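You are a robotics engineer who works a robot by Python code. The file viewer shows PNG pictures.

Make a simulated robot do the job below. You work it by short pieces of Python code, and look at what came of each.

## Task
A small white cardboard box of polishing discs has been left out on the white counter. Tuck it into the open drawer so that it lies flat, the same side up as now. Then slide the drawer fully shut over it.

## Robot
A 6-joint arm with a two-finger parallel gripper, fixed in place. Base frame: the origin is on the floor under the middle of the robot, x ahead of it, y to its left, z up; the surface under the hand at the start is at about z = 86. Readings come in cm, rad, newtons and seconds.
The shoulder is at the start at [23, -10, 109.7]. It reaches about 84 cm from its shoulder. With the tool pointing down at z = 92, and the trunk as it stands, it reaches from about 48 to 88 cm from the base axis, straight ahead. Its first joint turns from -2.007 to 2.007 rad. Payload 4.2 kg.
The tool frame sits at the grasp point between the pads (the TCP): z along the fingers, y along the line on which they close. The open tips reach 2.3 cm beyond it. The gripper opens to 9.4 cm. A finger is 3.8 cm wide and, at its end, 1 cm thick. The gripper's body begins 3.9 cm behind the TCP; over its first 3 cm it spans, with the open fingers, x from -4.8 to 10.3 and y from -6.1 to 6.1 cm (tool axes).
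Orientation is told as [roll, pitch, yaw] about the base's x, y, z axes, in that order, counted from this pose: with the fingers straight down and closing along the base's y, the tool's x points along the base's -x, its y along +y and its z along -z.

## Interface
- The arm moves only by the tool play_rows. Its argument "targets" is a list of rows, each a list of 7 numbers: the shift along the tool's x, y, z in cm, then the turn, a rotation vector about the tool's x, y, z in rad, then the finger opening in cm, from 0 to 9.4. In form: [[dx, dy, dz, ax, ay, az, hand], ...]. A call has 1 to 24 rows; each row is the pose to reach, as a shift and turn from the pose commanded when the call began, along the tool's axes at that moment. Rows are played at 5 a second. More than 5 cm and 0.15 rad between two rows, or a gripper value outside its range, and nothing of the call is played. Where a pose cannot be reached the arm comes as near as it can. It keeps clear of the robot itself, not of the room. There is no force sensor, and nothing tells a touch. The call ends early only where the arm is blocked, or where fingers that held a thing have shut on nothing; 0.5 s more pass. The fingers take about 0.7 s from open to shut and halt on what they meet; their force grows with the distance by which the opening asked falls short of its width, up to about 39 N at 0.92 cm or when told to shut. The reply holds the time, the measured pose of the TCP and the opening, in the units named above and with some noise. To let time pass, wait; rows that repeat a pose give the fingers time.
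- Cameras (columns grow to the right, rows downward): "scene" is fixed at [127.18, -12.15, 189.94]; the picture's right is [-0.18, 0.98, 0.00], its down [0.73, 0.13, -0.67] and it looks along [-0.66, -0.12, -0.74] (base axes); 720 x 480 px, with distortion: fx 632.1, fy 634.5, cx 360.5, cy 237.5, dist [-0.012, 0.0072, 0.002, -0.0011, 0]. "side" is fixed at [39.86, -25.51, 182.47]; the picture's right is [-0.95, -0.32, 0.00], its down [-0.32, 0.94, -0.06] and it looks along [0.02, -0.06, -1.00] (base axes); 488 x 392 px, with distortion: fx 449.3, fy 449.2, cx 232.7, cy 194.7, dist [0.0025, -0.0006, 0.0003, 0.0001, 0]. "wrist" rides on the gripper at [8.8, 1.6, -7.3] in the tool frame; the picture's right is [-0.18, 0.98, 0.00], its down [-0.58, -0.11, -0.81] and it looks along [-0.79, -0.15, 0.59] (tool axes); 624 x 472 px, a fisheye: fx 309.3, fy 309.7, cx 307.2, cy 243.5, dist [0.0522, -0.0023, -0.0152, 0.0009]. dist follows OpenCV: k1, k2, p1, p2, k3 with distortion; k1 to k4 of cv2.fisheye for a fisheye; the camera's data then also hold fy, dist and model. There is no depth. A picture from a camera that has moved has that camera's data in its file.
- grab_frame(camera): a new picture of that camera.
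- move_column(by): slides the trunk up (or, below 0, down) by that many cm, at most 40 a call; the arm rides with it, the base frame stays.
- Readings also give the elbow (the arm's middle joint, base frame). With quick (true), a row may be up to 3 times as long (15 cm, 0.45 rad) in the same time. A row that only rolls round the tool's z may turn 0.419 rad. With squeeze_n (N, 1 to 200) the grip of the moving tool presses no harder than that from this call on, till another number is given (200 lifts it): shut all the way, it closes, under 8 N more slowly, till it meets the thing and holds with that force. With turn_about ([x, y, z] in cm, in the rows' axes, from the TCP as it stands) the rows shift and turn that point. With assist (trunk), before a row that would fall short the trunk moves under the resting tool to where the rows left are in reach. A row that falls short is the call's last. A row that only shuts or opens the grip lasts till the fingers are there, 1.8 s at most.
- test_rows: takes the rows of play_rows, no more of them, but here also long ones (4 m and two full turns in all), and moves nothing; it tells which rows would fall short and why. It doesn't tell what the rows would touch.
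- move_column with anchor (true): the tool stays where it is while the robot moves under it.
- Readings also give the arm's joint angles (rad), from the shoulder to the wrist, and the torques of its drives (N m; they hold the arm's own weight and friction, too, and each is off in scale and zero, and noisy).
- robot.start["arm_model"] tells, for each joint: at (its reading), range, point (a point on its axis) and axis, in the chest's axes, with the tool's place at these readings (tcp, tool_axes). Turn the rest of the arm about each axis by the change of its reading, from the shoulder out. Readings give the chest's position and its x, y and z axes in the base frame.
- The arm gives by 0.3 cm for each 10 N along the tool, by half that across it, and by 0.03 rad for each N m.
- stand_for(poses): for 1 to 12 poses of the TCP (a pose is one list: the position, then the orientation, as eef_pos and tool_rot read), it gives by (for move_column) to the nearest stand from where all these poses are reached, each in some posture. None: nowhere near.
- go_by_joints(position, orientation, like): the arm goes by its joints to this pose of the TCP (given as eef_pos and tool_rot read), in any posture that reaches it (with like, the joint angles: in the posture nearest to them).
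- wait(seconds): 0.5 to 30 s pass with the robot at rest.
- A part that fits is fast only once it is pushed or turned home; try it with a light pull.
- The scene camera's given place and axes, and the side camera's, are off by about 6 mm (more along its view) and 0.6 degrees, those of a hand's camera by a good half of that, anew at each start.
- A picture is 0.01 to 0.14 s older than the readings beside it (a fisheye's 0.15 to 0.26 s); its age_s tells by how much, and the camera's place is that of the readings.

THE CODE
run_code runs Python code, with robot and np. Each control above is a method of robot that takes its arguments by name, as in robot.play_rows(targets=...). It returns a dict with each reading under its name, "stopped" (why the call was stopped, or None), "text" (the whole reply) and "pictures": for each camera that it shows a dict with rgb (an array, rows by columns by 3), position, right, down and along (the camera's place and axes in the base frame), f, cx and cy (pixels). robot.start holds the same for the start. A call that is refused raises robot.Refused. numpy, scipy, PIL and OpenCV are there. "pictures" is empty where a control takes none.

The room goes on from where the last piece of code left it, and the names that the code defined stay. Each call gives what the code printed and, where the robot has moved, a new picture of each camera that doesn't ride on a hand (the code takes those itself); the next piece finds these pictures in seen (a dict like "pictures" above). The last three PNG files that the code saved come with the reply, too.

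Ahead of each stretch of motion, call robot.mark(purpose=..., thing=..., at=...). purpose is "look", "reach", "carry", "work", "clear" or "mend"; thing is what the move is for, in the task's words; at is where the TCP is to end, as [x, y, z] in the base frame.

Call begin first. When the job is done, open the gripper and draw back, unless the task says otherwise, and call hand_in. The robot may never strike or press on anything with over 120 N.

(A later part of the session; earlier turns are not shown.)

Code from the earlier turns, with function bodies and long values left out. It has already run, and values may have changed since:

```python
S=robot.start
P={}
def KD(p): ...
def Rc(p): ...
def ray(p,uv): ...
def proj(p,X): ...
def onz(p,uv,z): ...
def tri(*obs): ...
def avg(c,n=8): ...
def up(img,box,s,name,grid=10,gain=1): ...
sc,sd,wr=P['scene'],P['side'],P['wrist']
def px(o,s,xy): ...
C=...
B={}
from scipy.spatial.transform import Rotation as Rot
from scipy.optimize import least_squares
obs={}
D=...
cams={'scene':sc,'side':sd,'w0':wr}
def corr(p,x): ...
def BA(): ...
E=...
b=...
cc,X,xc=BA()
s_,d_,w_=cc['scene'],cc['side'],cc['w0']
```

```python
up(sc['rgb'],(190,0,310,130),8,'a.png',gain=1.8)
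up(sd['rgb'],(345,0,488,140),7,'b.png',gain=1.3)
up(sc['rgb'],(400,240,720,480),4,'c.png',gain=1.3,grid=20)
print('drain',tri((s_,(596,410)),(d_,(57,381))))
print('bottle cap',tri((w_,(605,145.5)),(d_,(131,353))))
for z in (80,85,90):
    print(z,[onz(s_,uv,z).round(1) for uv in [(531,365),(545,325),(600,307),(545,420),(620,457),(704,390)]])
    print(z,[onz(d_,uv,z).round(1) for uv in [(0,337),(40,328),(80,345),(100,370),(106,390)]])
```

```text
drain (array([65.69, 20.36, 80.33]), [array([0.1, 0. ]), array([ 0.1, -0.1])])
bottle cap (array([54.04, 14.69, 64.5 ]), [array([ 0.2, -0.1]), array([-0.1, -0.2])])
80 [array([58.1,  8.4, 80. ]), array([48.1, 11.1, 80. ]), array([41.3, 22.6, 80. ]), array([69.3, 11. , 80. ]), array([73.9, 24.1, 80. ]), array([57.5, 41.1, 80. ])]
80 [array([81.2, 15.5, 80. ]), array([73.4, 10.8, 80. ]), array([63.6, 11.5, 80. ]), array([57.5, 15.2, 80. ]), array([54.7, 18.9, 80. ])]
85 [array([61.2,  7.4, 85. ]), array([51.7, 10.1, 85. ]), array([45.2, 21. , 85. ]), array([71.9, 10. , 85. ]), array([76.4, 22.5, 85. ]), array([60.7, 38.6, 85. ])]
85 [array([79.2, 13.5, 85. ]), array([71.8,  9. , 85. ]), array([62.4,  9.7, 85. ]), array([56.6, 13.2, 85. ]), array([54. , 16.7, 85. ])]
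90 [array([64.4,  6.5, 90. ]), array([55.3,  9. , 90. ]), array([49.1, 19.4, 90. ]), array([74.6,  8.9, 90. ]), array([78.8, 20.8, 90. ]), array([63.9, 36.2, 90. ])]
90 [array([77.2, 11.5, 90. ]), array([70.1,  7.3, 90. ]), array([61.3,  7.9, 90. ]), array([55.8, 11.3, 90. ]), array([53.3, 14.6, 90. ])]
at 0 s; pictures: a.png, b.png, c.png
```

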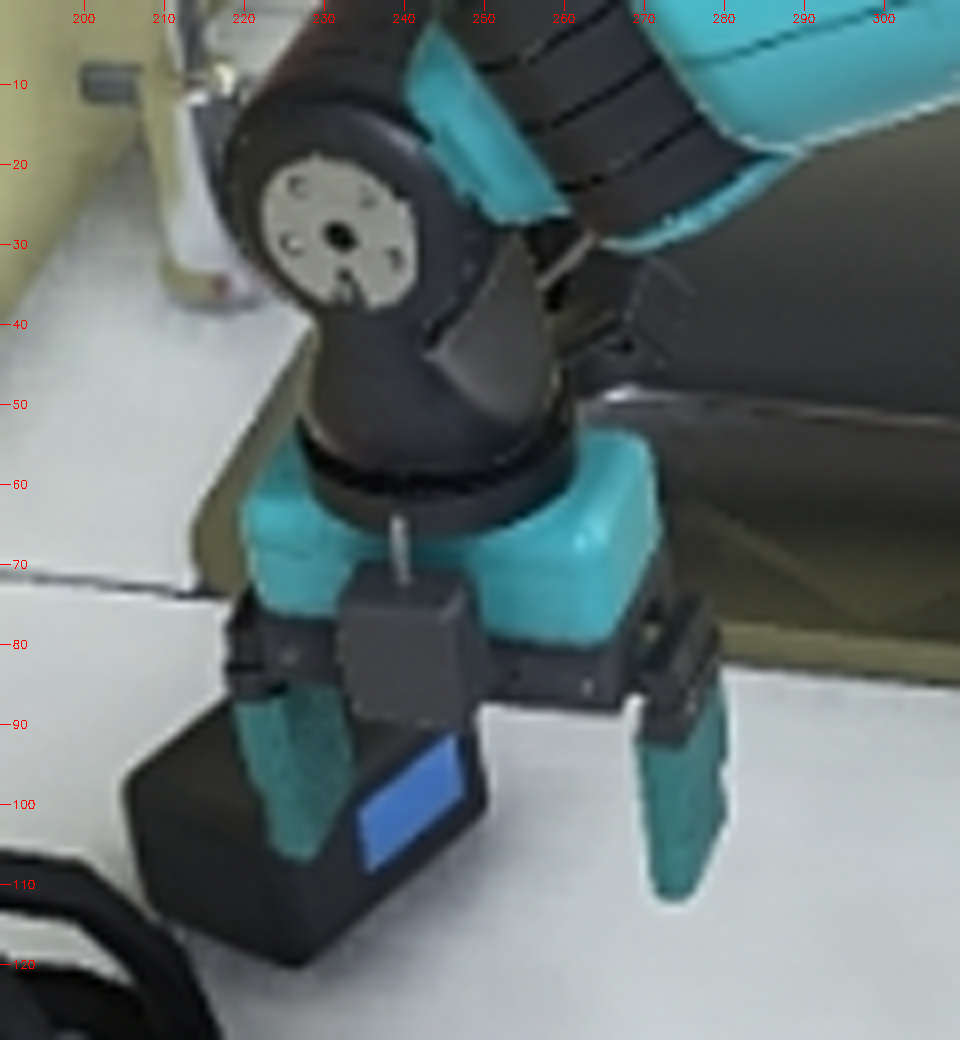

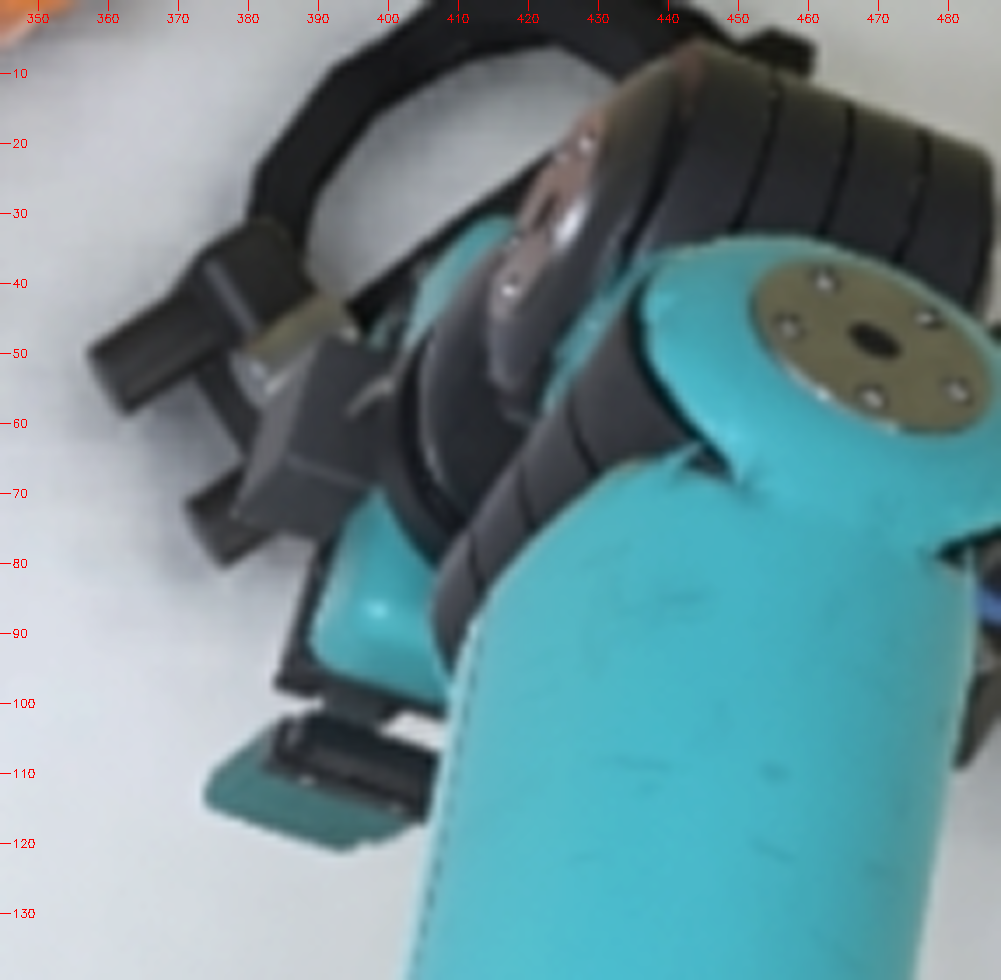

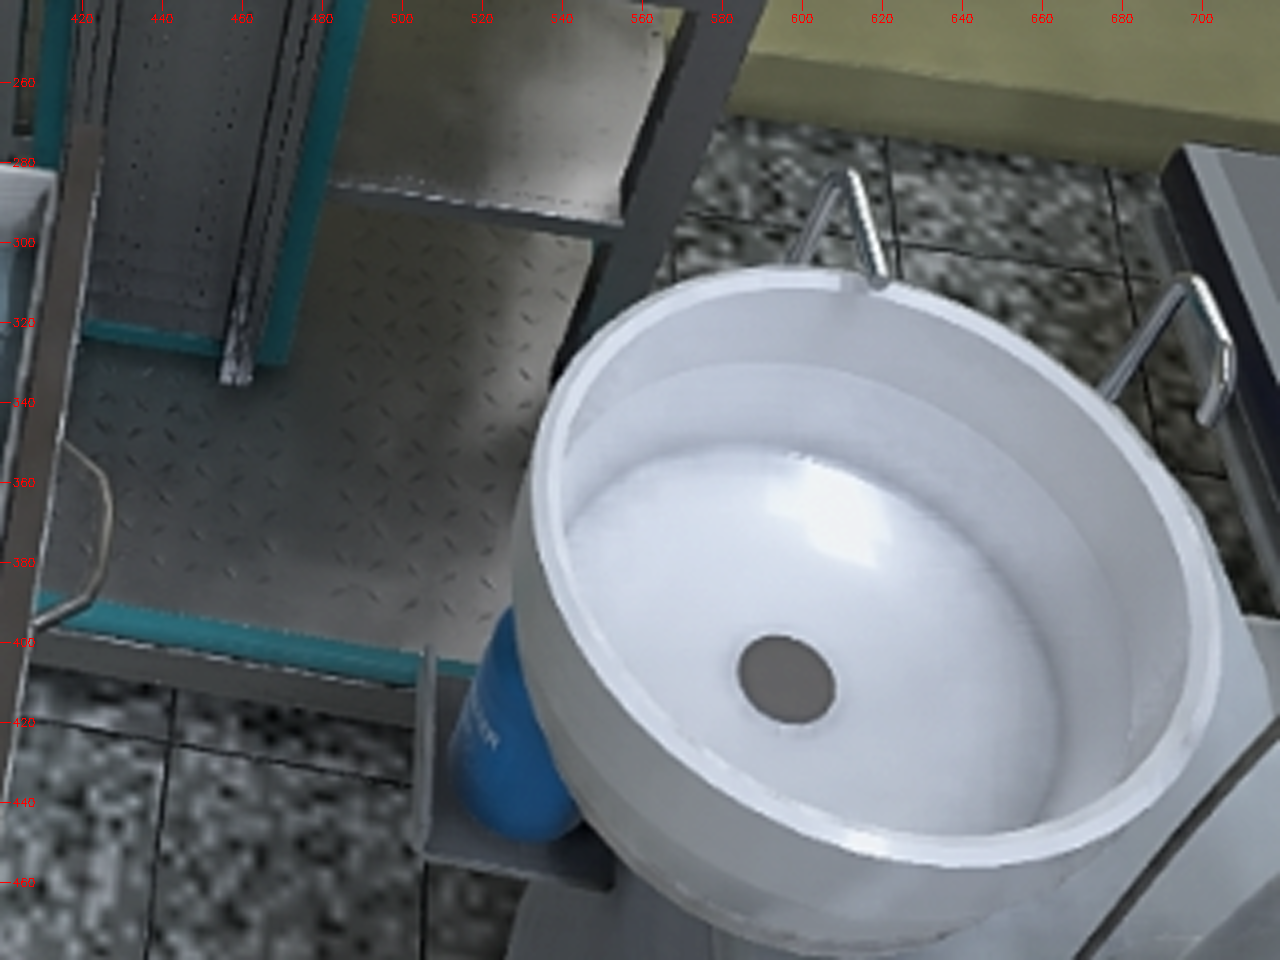

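```python
R0=np.diag([-1.,1,-1])
def Rt(rpy): return Rot.from_euler('xyz',rpy).as_matrix()@R0
def rpy(R): return Rot.from_matrix(R@R0.T).as_euler('xyz')
p0=np.array(S['eef_pos']); 
def tt(X): return (R0.T@(X-p0)).round(2)
for k,(a,b) in {'plate':((622,708),(275,683)),'blk_b':((462,727),(235,515)),'blk_t':((450,595),(290,455)),'blk_t2':((340,590),(320,340)),'tip':((672,900),(208,797))}.items():
    x,e=tri((s_,px((190,0),8,a)),(d_,px((345,0),7,b))); print(k,tt(x),e)
def ony(p,uv,y):
    d=ray(p,uv); return p['position']+d*(y-p['position'][1])/d[1]
print('left finger inner face')
for uv in [(381,347),(443,450),(420,582),(325,580),(372,370)]: print(tt(ony(w_,np.array(uv)/2,p0[1]-4.7)))
print('right finger inner')
for uv in [(843,279),(831,400),(866,540),(865,280),(930,490)]: print(tt(ony(w_,np.array(uv)/2,p0[1]+4.7)))
up(wr['rgb'],(100,150,250,380),5,'a.png',gain=2.6)
up(wr['rgb'],(400,120,550,380),5,'b.png',gain=2.6)
```

```text
plate [-2.59  4.83 -4.29] [array([-0.2, -0.1]), array([-0.1,  0.3])]
blk_b [-4.69  1.43 -4.67] [array([0.5, 0.2]), array([ 0.2, -0.7])]
blk_t [-4.8   1.64 -8.72] [array([0.1, 0.1]), array([ 0. , -0.1])]
blk_t2 [-4.91 -1.11 -8.57] [array([0.5, 0.2]), array([ 0.2, -0.8])]
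tip [-1.75  5.37  2.38] [array([0.6, 0.2]), array([ 0.2, -0.7])]
left finger inner face
[ 1.39 -4.7   2.51]
[-2.17 -4.7   2.53]
[-2.31 -4.7  -1.17]
[ 0.9  -4.7  -2.82]
[ 1.41 -4.7   1.77]
right finger inner
[1.86 4.7  1.86]
[-1.35  4.7   1.85]
[-1.65  4.7  -1.54]
[2.66 4.7  0.7 ]
[ 1.96  4.7  -2.94]
at 0 s; pictures: a.png, b.png
```

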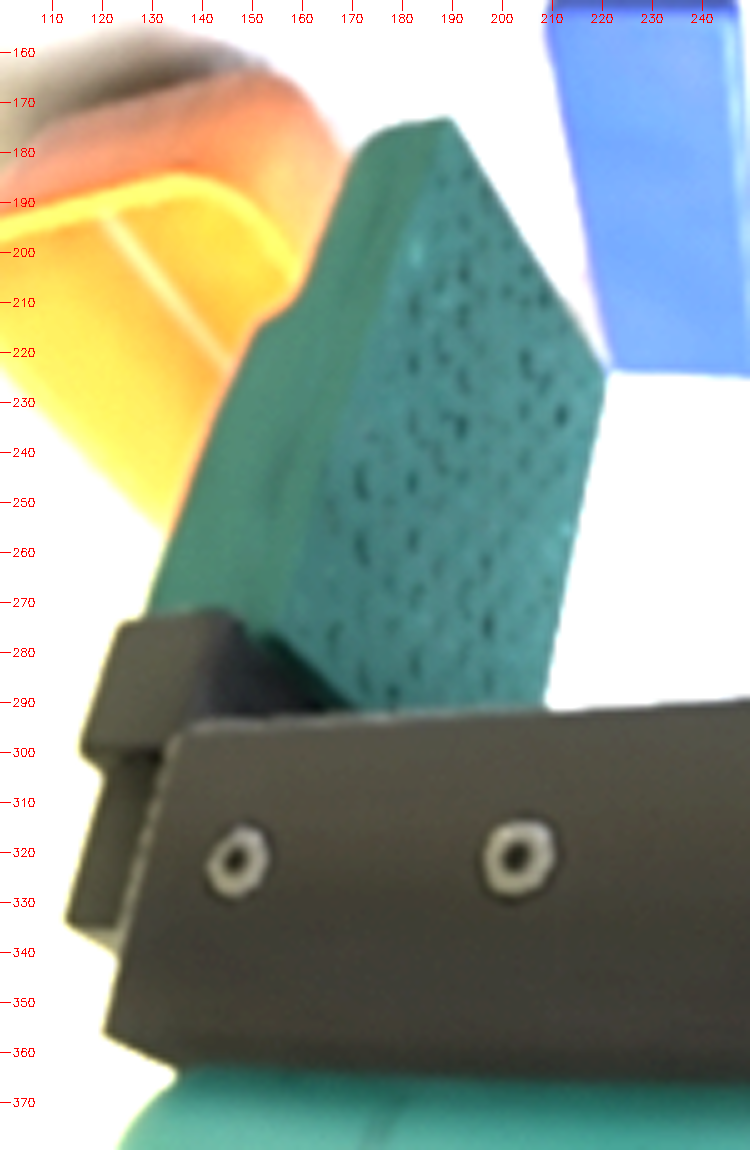

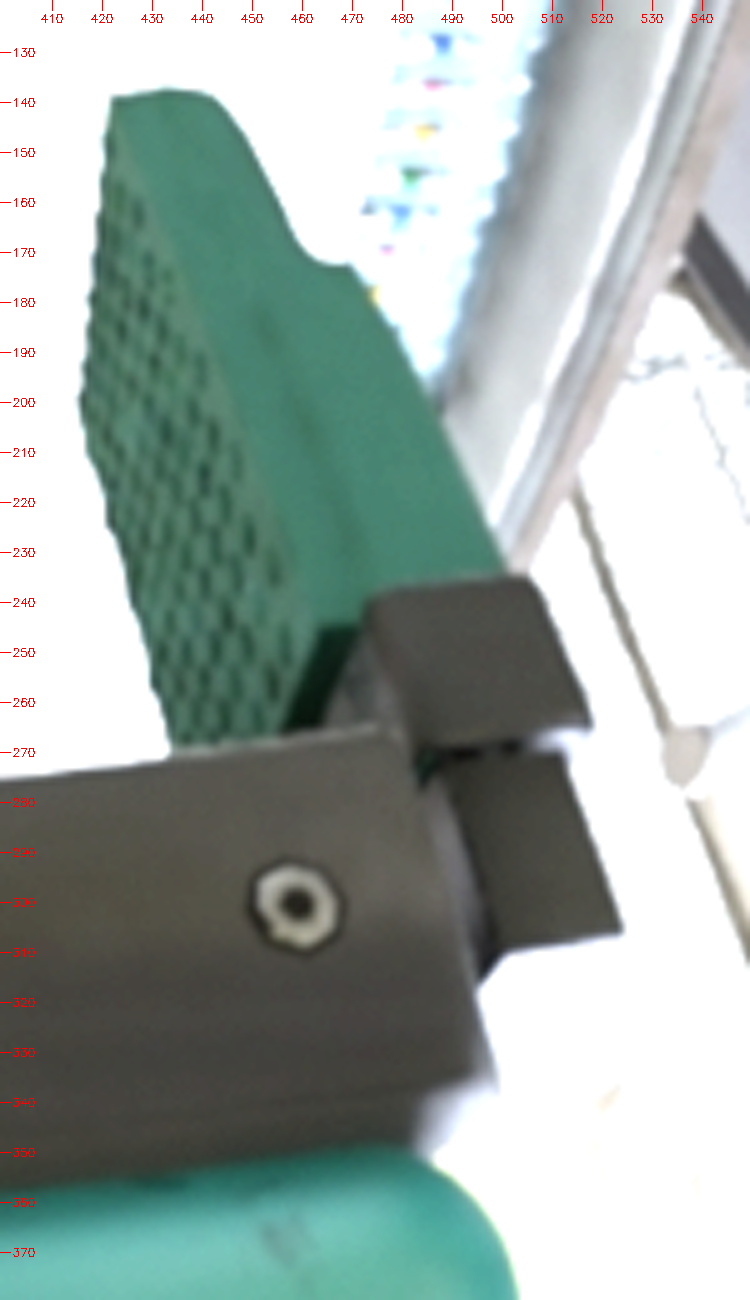

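```python
AM=S['arm_model']; chest=np.array(S['chest position'])
def fk(q,chest=chest):
    R=np.eye(3);t=np.zeros(3);pts=[]
    for i in range(7):
        a=np.array(AM['axis'][i]);p=np.array(AM['point'][i]);pts.append(R@p+t+chest)
        Ri=Rot.from_rotvec(a*(q[i]-AM['at'][i])).as_matrix()
        t=t+R@(p-Ri@p);R=R@Ri
    return R@np.array(AM['tcp'])+t+chest,R@np.array(AM['tool_axes']).T,pts
def ik(p,R,q0,chest=chest):
    def f(q):
        a,b,_=fk(q,chest);return np.r_[a-p,20*Rot.from_matrix(b@R.T).as_rotvec(),q[2]]
    s=least_squares(f,q0);return s.x,s.cost
q=np.array(S['joint angles'])
for n,p,r in [('pre',[47.4,-52,97],[0,0,-.918]),('g',[47.4,-52,88.6],[0,0,-.918]),('over',[39.7,-27,93],[0,0,0]),('over',[40,-27,85],[0,0,0]),('pl',[39.7,-27,67.8],[0,0,0]),('up',[42,-25,79],[0,0,0])]:
    q,c=ik(np.array(p),Rt(r),q);print(n,q.round(2),round(c,4),fk(q)[2][3].round(1),fk(q)[2][5].round(1),robot.stand_for(poses=[p+r])['text'])
qq=q
for r in ([-.8,0,0],[-.95,0,0],[-.95,0,.3],[-.95,0,-.3],[-.6,0,0],[-.4,0,0]):
    q=qq
    for y in (-11,-25,-38):
        q,c=ik(np.array([46,y,71]),Rt(r),q);print(r,y,q.round(2),round(c,4),fk(q)[2][3].round(1),fk(q)[2][5].round(1))
```

```text
pre [ 1.05  0.67  0.    1.71  0.    0.75 -0.13] 0.0 [ 35.4 -31.3 134.8] [ 47.4 -52.  114.7] by: 0.0
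g [ 1.05  0.84  0.    1.72  0.    0.58 -0.13] 0.0 [ 37.4 -34.7 130.3] [ 47.4 -52.  106.3] by: 0.0
over [ 0.8   0.37 -0.    2.64  0.    0.13 -0.8 ] 0.0 [ 34.3 -21.5 141. ] [ 39.7 -27.  110.7] by: -10.0
over [ 0.79  0.71  0.    2.6   0.   -0.17 -0.79] 0.0 [ 41.1 -28.1 133.9] [ 40.  -27.  102.7] by: 10.0
pl [ 0.8   1.32  0.    2.29  0.   -0.48 -0.8 ] 0.0 [ 47.4 -34.8 114.8] [ 39.7 -27.   85.5] by: 0.0
up [ 0.67  0.94 -0.    2.52  0.   -0.32 -0.67] 0.0 [ 46.9 -28.9 127.3] [ 42.  -25.   96.7] by: 0.0
[-0.8, 0, 0] -11 [-0.64  1.42  0.    2.18  0.62  0.08  0.76] 0.0 [ 51.2  11.1 111.5] [46.   1.7 83.3]
[-0.8, 0, 0] -25 [-0.15  1.49 -0.    2.24  0.84 -0.31  0.53] 0.0 [ 57.8  -4.8 109.1] [ 46.  -12.3  83.3]
[-0.8, 0, 0] -38 [ 0.37  1.45  0.    2.12  0.9  -0.55  0.07] 0.0 [ 55.8 -22.7 110.5] [ 46.  -25.3  83.3]
[-0.95, 0, 0] -11 [-0.71  1.48  0.    2.1   0.69  0.24  0.78] 0.0 [ 49.7  13.  109.4] [46.   3.4 81.3]
[-0.95, 0, 0] -25 [-0.24  1.56 -0.    2.18  0.93 -0.17  0.62] 0.0 [ 57.   -1.6 106.4] [ 46.  -10.6  81.3]
[-0.95, 0, 0] -38 [ 0.28  1.55 -0.    2.07  1.09 -0.49  0.26] 0.0 [ 56.7 -19.7 106.9] [ 46.  -23.6  81.3]
[-0.95, 0, 0.3] -11 [-0.83  1.54 -0.    2.2   0.78  0.02  0.78] 0.0 [ 46.6  16.  107.3] [41.7  2.8 81.3]
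[-0.95, 0, 0.3] -25 [-0.3   1.68  0.    2.27  1.11 -0.43  0.71] 0.0 [ 55.9   0.3 102.4] [ 41.7 -11.2  81.3]
[-0.95, 0, 0.3] -38 [ 0.34  1.64  0.    2.15  1.31 -0.83  0.32] 0.0 [ 55.8 -21.4 103.8] [ 41.7 -24.2  81.3]
[-0.95, 0, -0.3] -11 [-0.58  1.44 -0.    2.01  0.61  0.44  0.84] 0.0 [ 52.4   9.4 110.7] [50.3  2.8 81.3]
[-0.95, 0, -0.3] -25 [-0.16  1.49  0.    2.07  0.82  0.09  0.61] 0.0 [ 57.8  -4.4 108.9] [ 50.3 -11.2  81.3]
[-0.95, 0, -0.3] -38 [ 0.28  1.49 -0.    1.96  0.97 -0.16  0.27] 0.0 [ 56.8 -19.6 108.8] [ 50.3 -24.2  81.3]
[-0.6, 0, 0] -11 [-0.52  1.35  0.    2.27  0.52 -0.13  0.68] 0.0 [ 53.3   7.5 114. ] [46.  -1.  85.6]
[-0.6, 0, 0] -25 [ 0.01  1.39 -0.    2.3   0.68 -0.45  0.32] 0.0 [ 58.1 -10.4 112.6] [ 46.  -15.   85.6]
[-0.6, 0, 0] -38 [ 0.52  1.32 -0.    2.14  0.62 -0.55 -0.25] 0.0 [ 53.3 -27.1 114.9] [ 46.  -28.   85.6]
[-0.4, 0, 0] -11 [-0.37  1.29 -0.    2.34  0.39 -0.31  0.53] 0.0 [ 55.3   2.6 115.9] [46.  -4.1 87.3]
[-0.4, 0, 0] -25 [ 0.21  1.29  0.    2.32  0.45 -0.51  0.01] 0.0 [ 56.9 -17.  115.9] [ 46.  -18.1  87.3]
[-0.4, 0, 0] -38 [ 0.66  1.23  0.    2.13  0.35 -0.45 -0.55] 0.0 [ 50.  -30.9 117.9] [ 46.  -31.1  87.3]
at 0 s; pictures: scene, side
```

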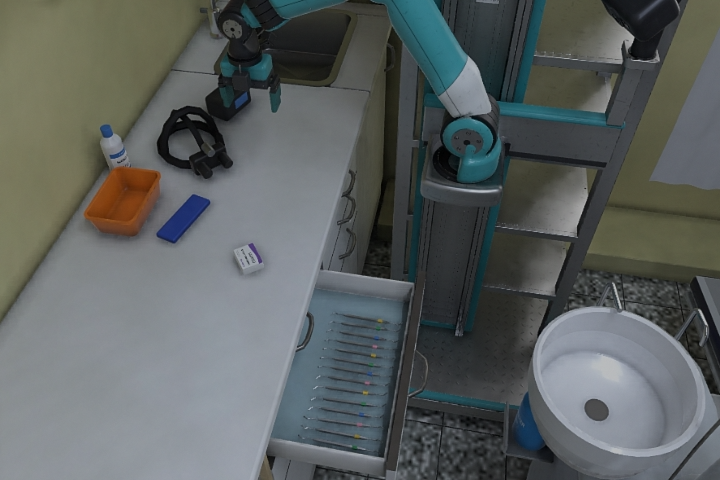

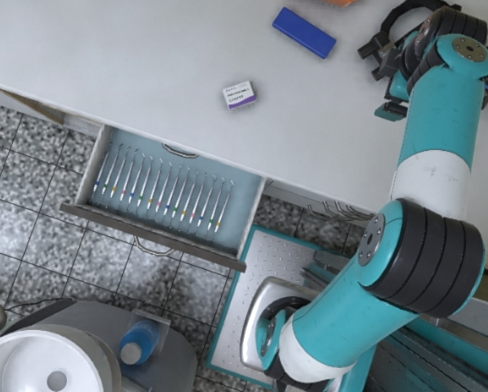

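```python
from scipy.interpolate import PchipInterpolator
cmd={'p':np.array([21.0,-56.52,109.0]),'R':Rt([0,0,0]),'g':9.4}
def rows_to(poses):
    return [[*(cmd['R'].T@(np.array(p)-cmd['p'])),*Rot.from_matrix(cmd['R'].T@R).as_rotvec(),float(np.clip(g,0,9.4))] for p,R,g in poses]
def plan(wps,step=3.2,n=None,ease=.8):
    W=[np.r_[cmd['p'],rpy(cmd['R']),cmd['g']]]+[np.r_[p,r,g] for p,r,g in wps]; W=np.array(W,float)
    d=np.maximum(np.linalg.norm(np.diff(W[:,:3],axis=0),axis=1),30*np.linalg.norm(np.diff(W[:,3:6],axis=0),axis=1)); s=np.r_[0,np.cumsum(d)]
    f=PchipInterpolator(s,W)
    n=n or max(2,int(np.ceil(s[-1]*(1+.5*ease)/step)))
    t=np.arange(1,n+1)/n; u=(1-ease)*t+ease*(3*t**2-2*t**3)
    return [(w[:3],Rt(w[3:6]),w[6]) for w in f(u*s[-1])]
def fl(rows): return [[float(v) for v in r] for r in rows]
def test(poses): 
    r=robot.test_rows(targets=fl(rows_to(poses))); print(len(poses),r['text']); return r
def play(poses,**k):
    global last
    last=r=robot.play_rows(targets=fl(rows_to(poses)),**k)
    cmd['p'],cmd['R'],cmd['g']=np.array(poses[-1][0]),poses[-1][1],poses[-1][2]
    print(r['text'],'\nstopped',r['stopped'],'cmd',cmd['p'].round(2),rpy(cmd['R']).round(3)); return r
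ps=plan([([36,-54,103.5],[0,0,-.55],9.4),([47.4,-52.0,94.5],[0,0,-.922],9.4)],step=3.6)
t=test(ps)
robot.mark(purpose='reach',thing='box of polishing discs',at=[47.4,-52.0,88.6])
play(ps)
w1=avg('wrist',4); up(w1['rgb'],(0,0,624,472),2,'a.png',grid=40)
```

```text
13 every row is in reach
time_s: 3.1
eef_pos: [47.33, -52.15, 94.5]
tool_rot: [-0.001, 0.004, -0.919]
gripper_width: 9.41
joint angles: [1.045, 0.721, 0.0, 1.717, 0.0, 0.707, -0.124]
joint torques: [0.5, -20.21, 0.17, -4.9, -0.14, -0.11, -0.05]
elbow: [35.91, -31.96, 133.25]
joints allow a turn about the tool's z of: [3.142, -2.793]
trunk travel left (down, up): [-69.2, 29.8]
chest position: [23.05, 0.05, 109.75]
chest axes: [[1.0, 0.0, -0.0001], [0.0, 1.0, 0.0001], [0.0001, -0.0001, 1.0]] 
stopped None cmd [ 47.4 -52.   94.5] [ 0.     0.    -0.922]
at 3 s; pictures: scene, side, a.png
```

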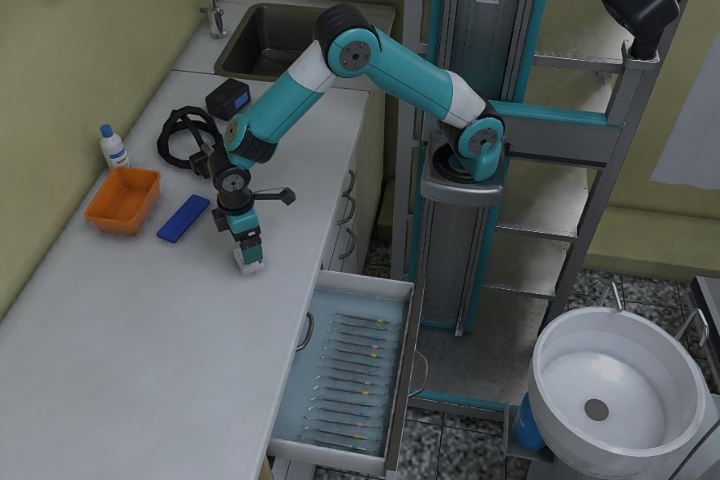

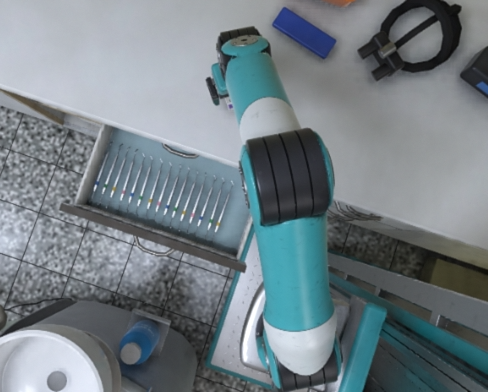

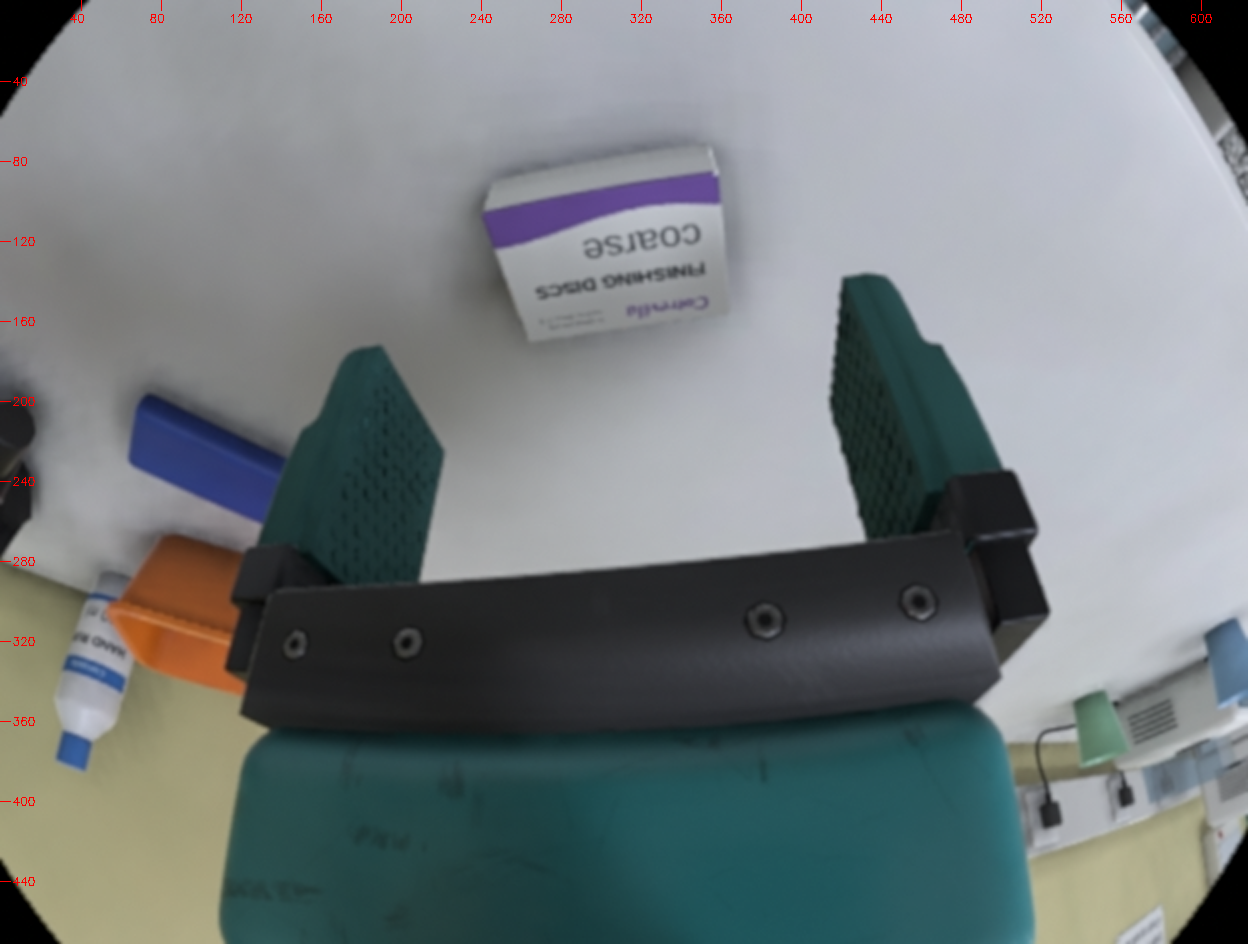

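```python
cams['w1']=w1
for k,uv in {'thickpurple':(482,212),'thinpurple':(719,171),'logo':(729,313),'white':(529,342)}.items(): obs[k]['w1']=px((0,0),2,uv)
cc,X,xc=BA()
for k in X: print(k,X[k])
b=np.array([X[k] for k in C]);print(b.mean(0))
for i in range(4):
    d=b[(i+1)%4]-b[i]; print(np.linalg.norm(d),np.degrees(np.arctan2(d[1],d[0])))
for h in (1.6,1.8,2,2.2): print(h,(proj(cc['w1'],b[:2]-[0,0,h])+.5)*2)
up(w1['rgb'],(225,55,385,185),7,'a.png')
```

```text
[[-0.239  0.147  0.1    0.006  0.007  0.003]
 [-0.026  0.005 -0.544 -0.001 -0.002 -0.004]
 [ 0.01  -0.105 -0.228 -0.002 -0.     0.002]] 0.18775289385405652
thickpurple [ 43.62 -52.16  87.55]
thinpurple [ 48.39 -48.54  87.49]
logo [ 51.01 -52.05  87.61]
white [ 46.3  -55.63  87.65]
y1 [ 43.34 -24.02  65.31]
g1 [ 45.38 -24.11  65.09]
b1 [ 48.1  -24.05  65.22]
p1 [ 50.41 -24.05  65.16]
y2 [ 52.78 -23.96  65.21]
g2 [ 55.2  -24.06  65.16]
b2 [ 57.44 -23.99  65.13]
p2 [ 59.75 -24.09  65.09]
innercorner [ 35.79 -17.59  71.53]
frontTopIn [ 33.36 -16.93  73.45]
frontTopOut [ 33.28 -15.    73.22]
g4 [ 74.53 -24.04  65.  ]
y4 [ 72.23 -24.02  65.25]
p3 [ 69.58 -24.    65.06]
b3 [ 67.27 -24.04  65.11]
g3 [ 64.85 -24.04  65.16]
y3 [ 62.18 -24.08  65.13]
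farIn [ 81.05 -16.68  72.92]
farOut [ 81.01 -14.95  73.06]
[ 47.33  -52.095  87.575]
5.98839711442052 37.19522088712214
4.381654938490704 -53.260914408860714
5.916257262830957 -142.7620817863395
4.385578639130764 127.68013978292629
1.6 [[491.2819027  184.83284262]
 [711.02242025 146.00344995]]
1.8 [[492.42154886 181.70834288]
 [710.13747261 143.18898334]]
2 [[493.54289195 178.64426251]
 [709.26807147 140.43224048]]
2.2 [[494.64631034 175.6390117 ]
 [708.41384674 137.73157046]]
at 3 s; pictures: a.png
```

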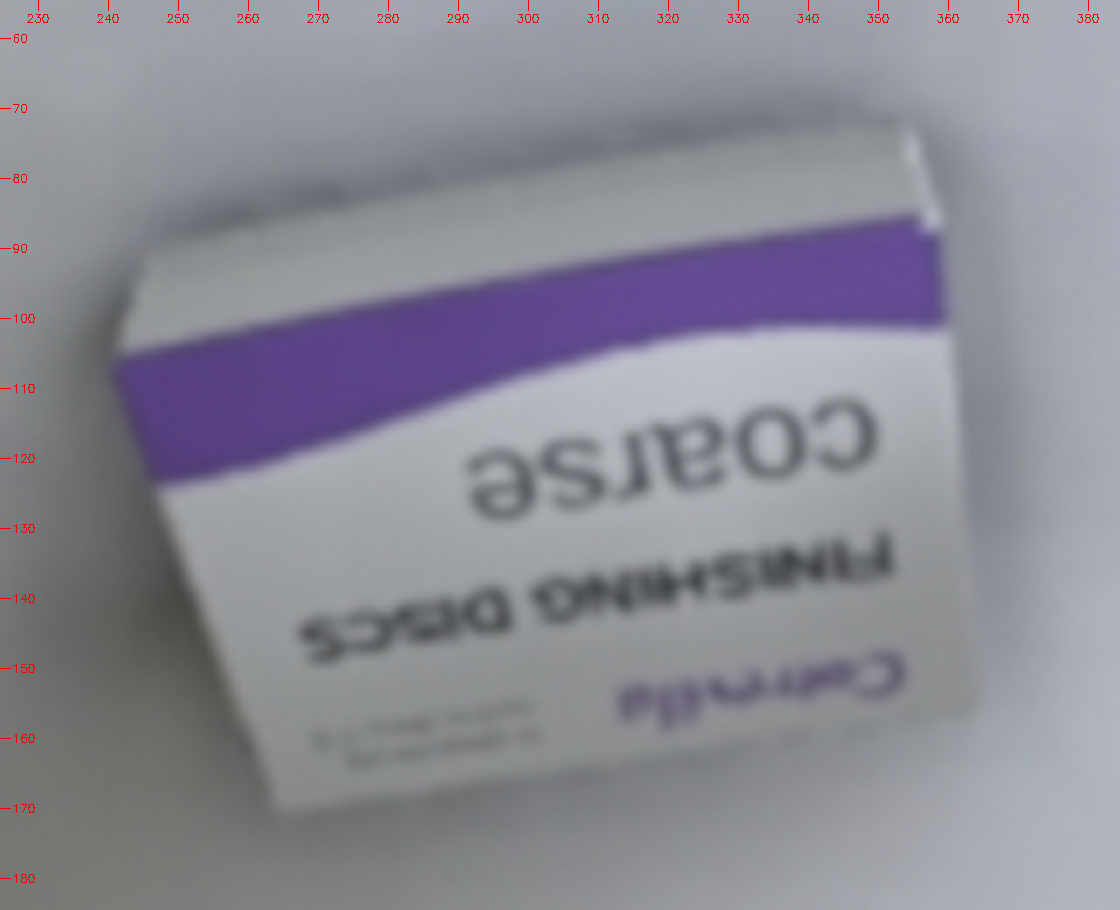

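```python
ps=plan([([47.38,-52.0,88.55],[0,0,-.922],8.0)],n=5)
ps.append((ps[-1][0],ps[-1][1],0))
robot.mark(purpose='reach',thing='box of polishing discs',at=[47.35,-52.1,88.55])
play(ps,squeeze_n=12)
w2=avg('wrist',4); up(w2['rgb'],(0,0,624,472),2,'a.png',grid=40)
```

```text
time_s: 6.4
eef_pos: [47.34, -52.02, 88.5]
tool_rot: [-0.004, -0.002, -0.922]
gripper_width: 5.89
joint angles: [1.044, 0.841, 0.0, 1.723, 0.003, 0.578, -0.124]
joint torques: [-0.42, -19.4, -0.04, -5.15, 0.05, -0.03, -0.02]
elbow: [37.6, -34.63, 130.5]
joints allow a turn about the tool's z of: [3.142, -2.793]
trunk travel left (down, up): [-69.2, 29.8]
chest position: [23.04, 0.06, 109.75]
chest axes: [[1.0, 0.0, 0.0], [0.0, 1.0, 0.0001], [0.0, -0.0001, 1.0]] 
stopped None cmd [ 47.38 -52.    88.55] [ 0.     0.    -0.922]
at 6 s; pictures: scene, side, a.png
```

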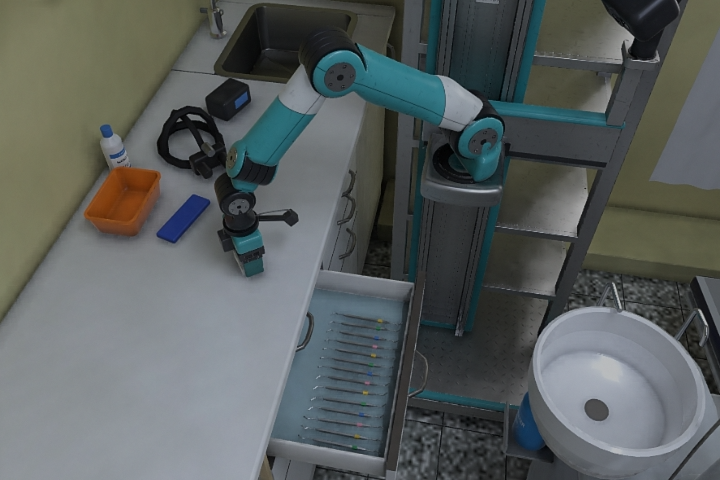

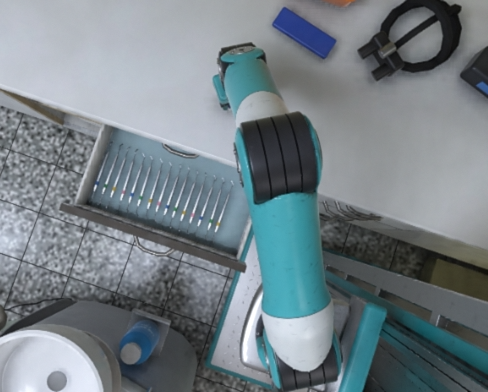

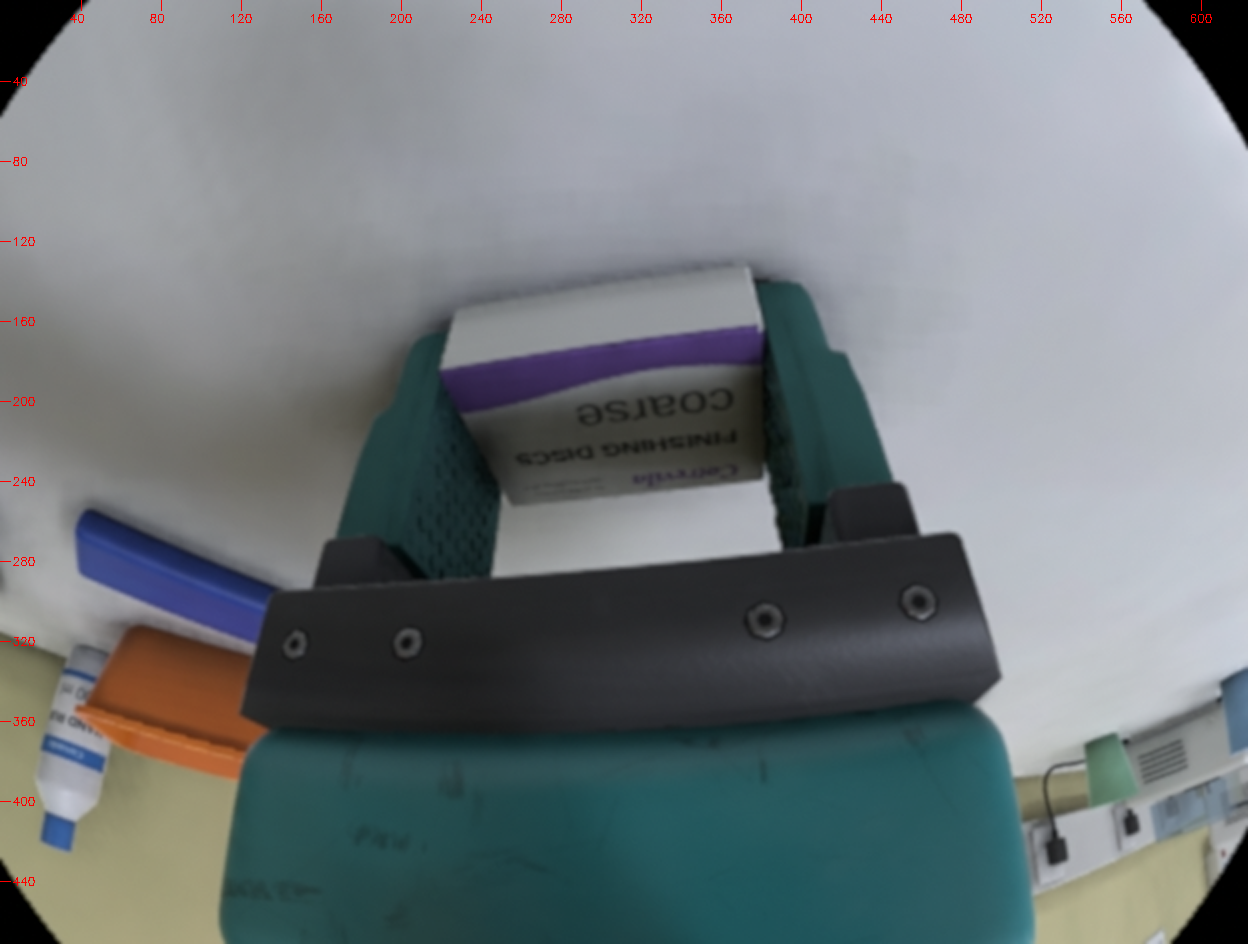

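```python
ps=plan([([47.4,-50.8,92.6],[0,0,-.88],0),([46.8,-41,94.3],[0,0,-.5],0),([45.4,-30.5,92],[0,0,-.12],0),([44,-27.6,85],[0,0,0],0),([40.6,-27.3,76.5],[0,0,0],0)],step=3.4)
t=test(ps)
q=np.array(last['joint angles'])
for p,R,g in ps:
    q,c=ik(p,R,q); print(p.round(1),q.round(2))
if 'every row' in t['text']:
    robot.mark(purpose='carry',thing='box of polishing discs',at=[39.6,-27.3,67.6])
    play(ps)
    w3=avg('wrist',4); up(w3['rgb'],(0,0,624,472),2,'a.png',grid=40)
```

```text
19 every row is in reach
[ 47.4 -51.9  89.4] [ 1.04  0.82 -0.    1.72  0.    0.59 -0.13]
[ 47.4 -51.6  90.9] [ 1.04  0.79  0.    1.74  0.    0.62 -0.13]
[ 47.4 -51.   92.4] [ 1.04  0.75  0.    1.76  0.    0.63 -0.15]
[ 47.4 -50.   93. ] [ 1.02  0.72 -0.    1.8   0.    0.63 -0.18]
[ 47.3 -48.1  93.6] [ 1.    0.67  0.    1.87  0.    0.6  -0.23]
[ 47.1 -45.5  94. ] [ 0.97  0.62  0.    1.96  0.    0.56 -0.3 ]
[ 46.9 -42.5  94.3] [ 0.94  0.57  0.    2.06  0.    0.51 -0.38]
[ 46.7 -39.6  94.2] [ 0.9   0.53  0.    2.15  0.    0.46 -0.45]
[ 46.3 -36.3  93.8] [ 0.85  0.5  -0.    2.25  0.    0.39 -0.52]
[ 45.9 -33.   93.1] [ 0.79  0.48  0.    2.35  0.    0.32 -0.58]
[ 45.4 -30.6  92.1] [ 0.75  0.48 -0.    2.41  0.    0.24 -0.62]
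[ 45.  -29.1  90.1] [ 0.72  0.54  0.    2.46  0.    0.14 -0.66]
[ 44.4 -27.9  86.9] [ 0.7   0.64 -0.    2.49  0.    0.01 -0.69]
[ 43.8 -27.6  84.2] [ 0.7   0.74  0.    2.49  0.   -0.09 -0.7 ]
[ 43.  -27.4  82. ] [ 0.72  0.82  0.    2.49  0.   -0.17 -0.72]
[ 42.2 -27.4  80. ] [ 0.74  0.9  -0.    2.48  0.   -0.24 -0.74]
[ 41.5 -27.3  78.4] [ 0.75  0.96  0.    2.47  0.   -0.29 -0.75]
[ 40.9 -27.3  77.2] [ 0.77  1.   -0.    2.46  0.   -0.33 -0.77]
[ 40.6 -27.3  76.5] [ 0.78  1.03  0.    2.46  0.   -0.35 -0.78]
time_s: 10.7
eef_pos: [40.48, -27.32, 76.37]
tool_rot: [-0.001, 0.0, 0.0]
gripper_width: 5.89
joint angles: [0.78, 1.028, 0.0, 2.463, 0.002, -0.349, -0.78]
joint torques: [0.02, -15.35, 0.38, 1.83, 0.04, -0.05, -0.01]
elbow: [45.46, -32.21, 124.82]
joints allow a turn about the tool's z of: [3.665, -2.094]
trunk travel left (down, up): [-69.2, 29.8]
chest position: [23.04, 0.05, 109.75]
chest axes: [[1.0, 0.0, 0.0], [0.0, 1.0, 0.0002], [0.0, -0.0002, 1.0]] 
stopped None cmd [ 40.6 -27.3  76.5] [0. 0. 0.]
at 11 s; pictures: scene, side, a.png
```

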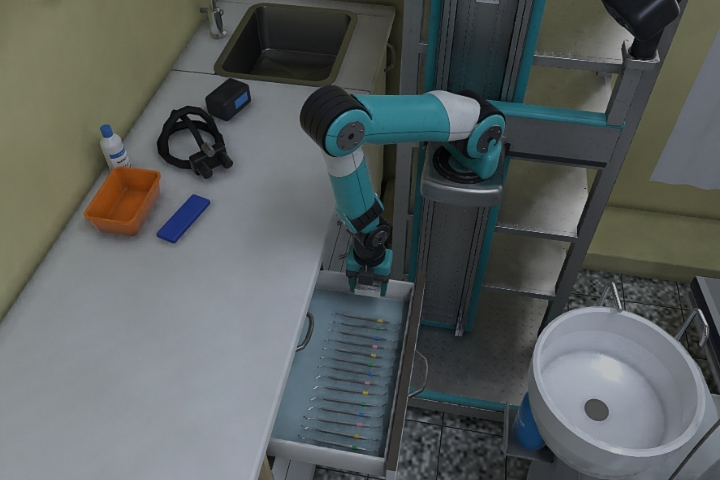

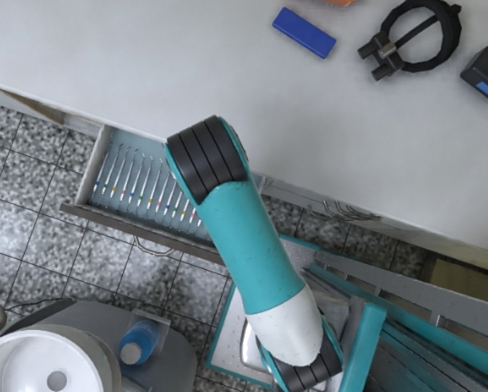

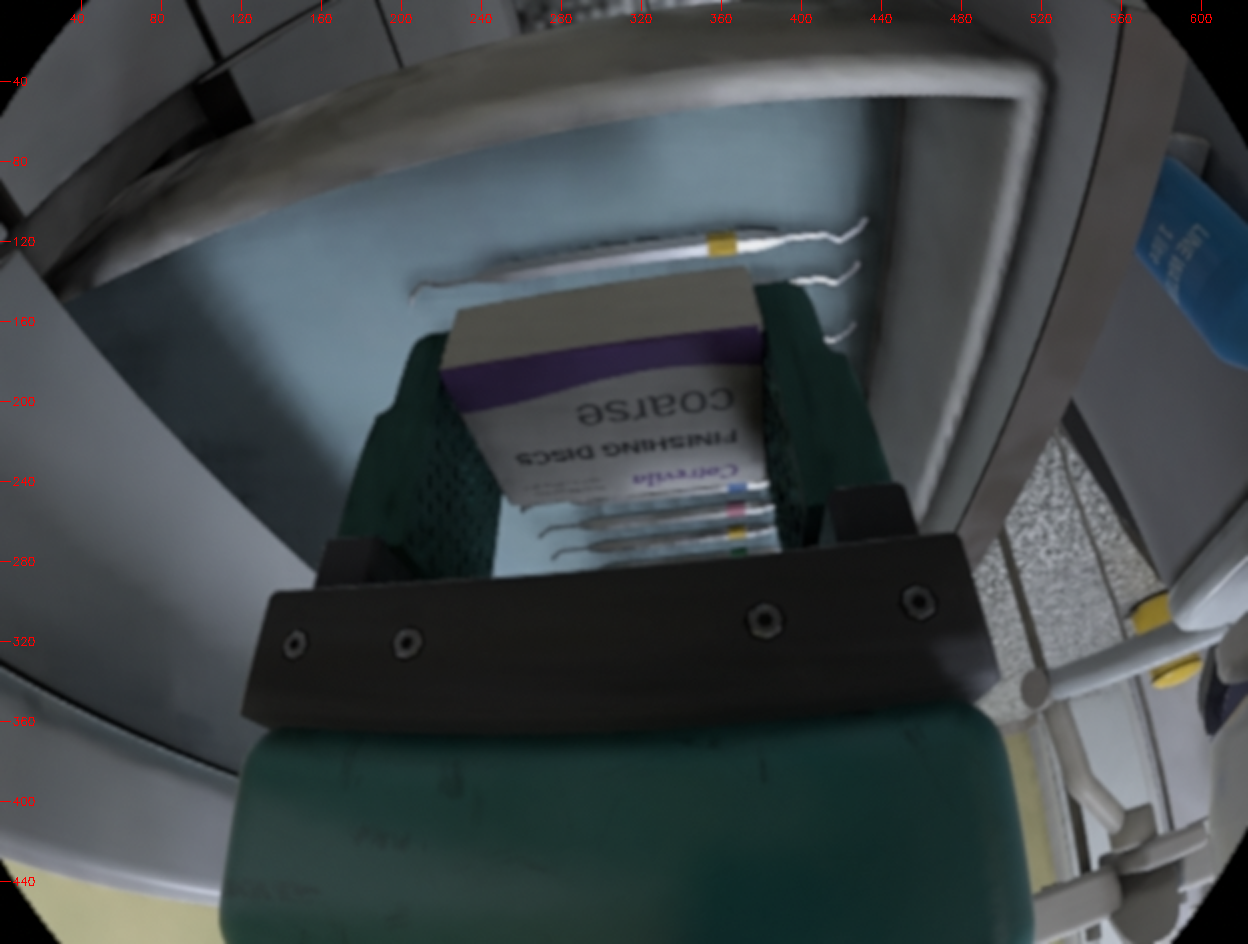

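```python
cams['w3']=w3; cams['w2']=w2
for k,uv in {'y1':(722,244),'p2':(736,510),'b2':(737,488),'y3':(737,533),'innercorner':(1031,83)}.items(): obs[k]['w3']=px((0,0),2,uv)
for k,uv in {'thickpurple':(440,372),'thinpurple':(764,325),'logo':(763,478),'white':(511,505)}.items(): obs[k]['w2']=px((0,0),2,uv)
cc,X,xc=BA()
for k in X: print(k,X[k],[(c,(proj(cc[c],X[k])[0]-uv).round(1)) for c,uv in obs[k].items() if c in('w2','w3')])
w=cc['w3']
print('wall inner top',[onz(w,px((0,0),2,uv),X['innercorner'][2]).round(2) for uv in [(1012,99),(800,99),(600,126),(400,172)]])
print('instr',[onz(w,px((0,0),2,uv),X['y1'][2]).round(2) for uv in [(722,232),(560,256),(430,284),(866,218)]])
print('floor/front line',[ony(w,px((0,0),2,uv),onz(w,px((0,0),2,(1017,100)),X['innercorner'][2])[1]).round(2) for uv in [(905,100),(897,220),(872,380)]])
up(w3['rgb'],(0,0,320,472),3,'a.png',grid=20,gain=2)
up(w3['rgb'],(340,0,624,290),4,'b.png',grid=20,gain=2)
s3=avg('scene');up(s3['rgb'],(300,190,440,350),7,'c.png',gain=1.6)
```

```text
[[-0.425  0.327  0.565  0.005  0.009  0.006]
 [-0.157 -0.136 -0.192 -0.004 -0.004 -0.001]
 [-0.216  0.117  0.058 -0.007  0.001  0.001]] 0.6587877973012798
thickpurple [ 43.75 -52.49  87.42] [('w2', array([-2. , -0.1]))]
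thinpurple [ 48.44 -48.84  87.49] [('w2', array([-1.3, -0.3]))]
logo [ 51.1  -52.38  87.45] [('w2', array([-0.7,  0.3]))]
white [ 46.41 -55.98  87.44] [('w2', array([-0.8,  0.5]))]
y1 [ 43.28 -24.43  65.22] [('w3', array([-0. ,  0.2]))]
g1 [ 45.37 -24.53  65.1 ] []
b1 [ 48.08 -24.46  65.22] []
p1 [ 50.38 -24.46  65.14] []
y2 [ 52.75 -24.37  65.18] []
g2 [ 55.16 -24.47  65.12] []
b2 [ 57.39 -24.44  65.12] [('w3', array([ 0.3, -0.1]))]
p2 [ 59.67 -24.53  64.94] [('w3', array([0.3, 0.1]))]
innercorner [ 35.81 -18.06  71.56] [('w3', array([ 0.1, -0. ]))]
frontTopIn [ 33.42 -17.4   73.54] []
frontTopOut [ 33.34 -15.47  73.32] []
g4 [ 74.44 -24.4   64.92] []
y4 [ 72.14 -24.38  65.18] []
p3 [ 69.5  -24.37  64.99] []
b3 [ 67.19 -24.41  65.05] []
g3 [ 64.78 -24.42  65.1 ] []
y3 [ 62.06 -24.53  64.89] [('w3', array([0.2, 0. ]))]
farIn [ 80.92 -17.03  72.82] []
farOut [ 80.87 -15.31  72.96] []
wall inner top [array([ 36.2 , -18.48,  71.56]), array([ 36.15, -23.13,  71.56]), array([ 36.19, -27.07,  71.56]), array([ 36.18, -31.35,  71.56])]
instr [array([ 42.79, -24.39,  65.22]), array([ 42.78, -29.94,  65.22]), array([ 42.86, -34.84,  65.22]), array([ 42.77, -19.42,  65.22])]
floor/front line [array([ 38.58, -18.36,  65.22]), array([ 42.81, -18.36,  65.41]), array([ 50.71, -18.36,  65.12])]
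at 11 s; pictures: a.png, b.png, c.png
```

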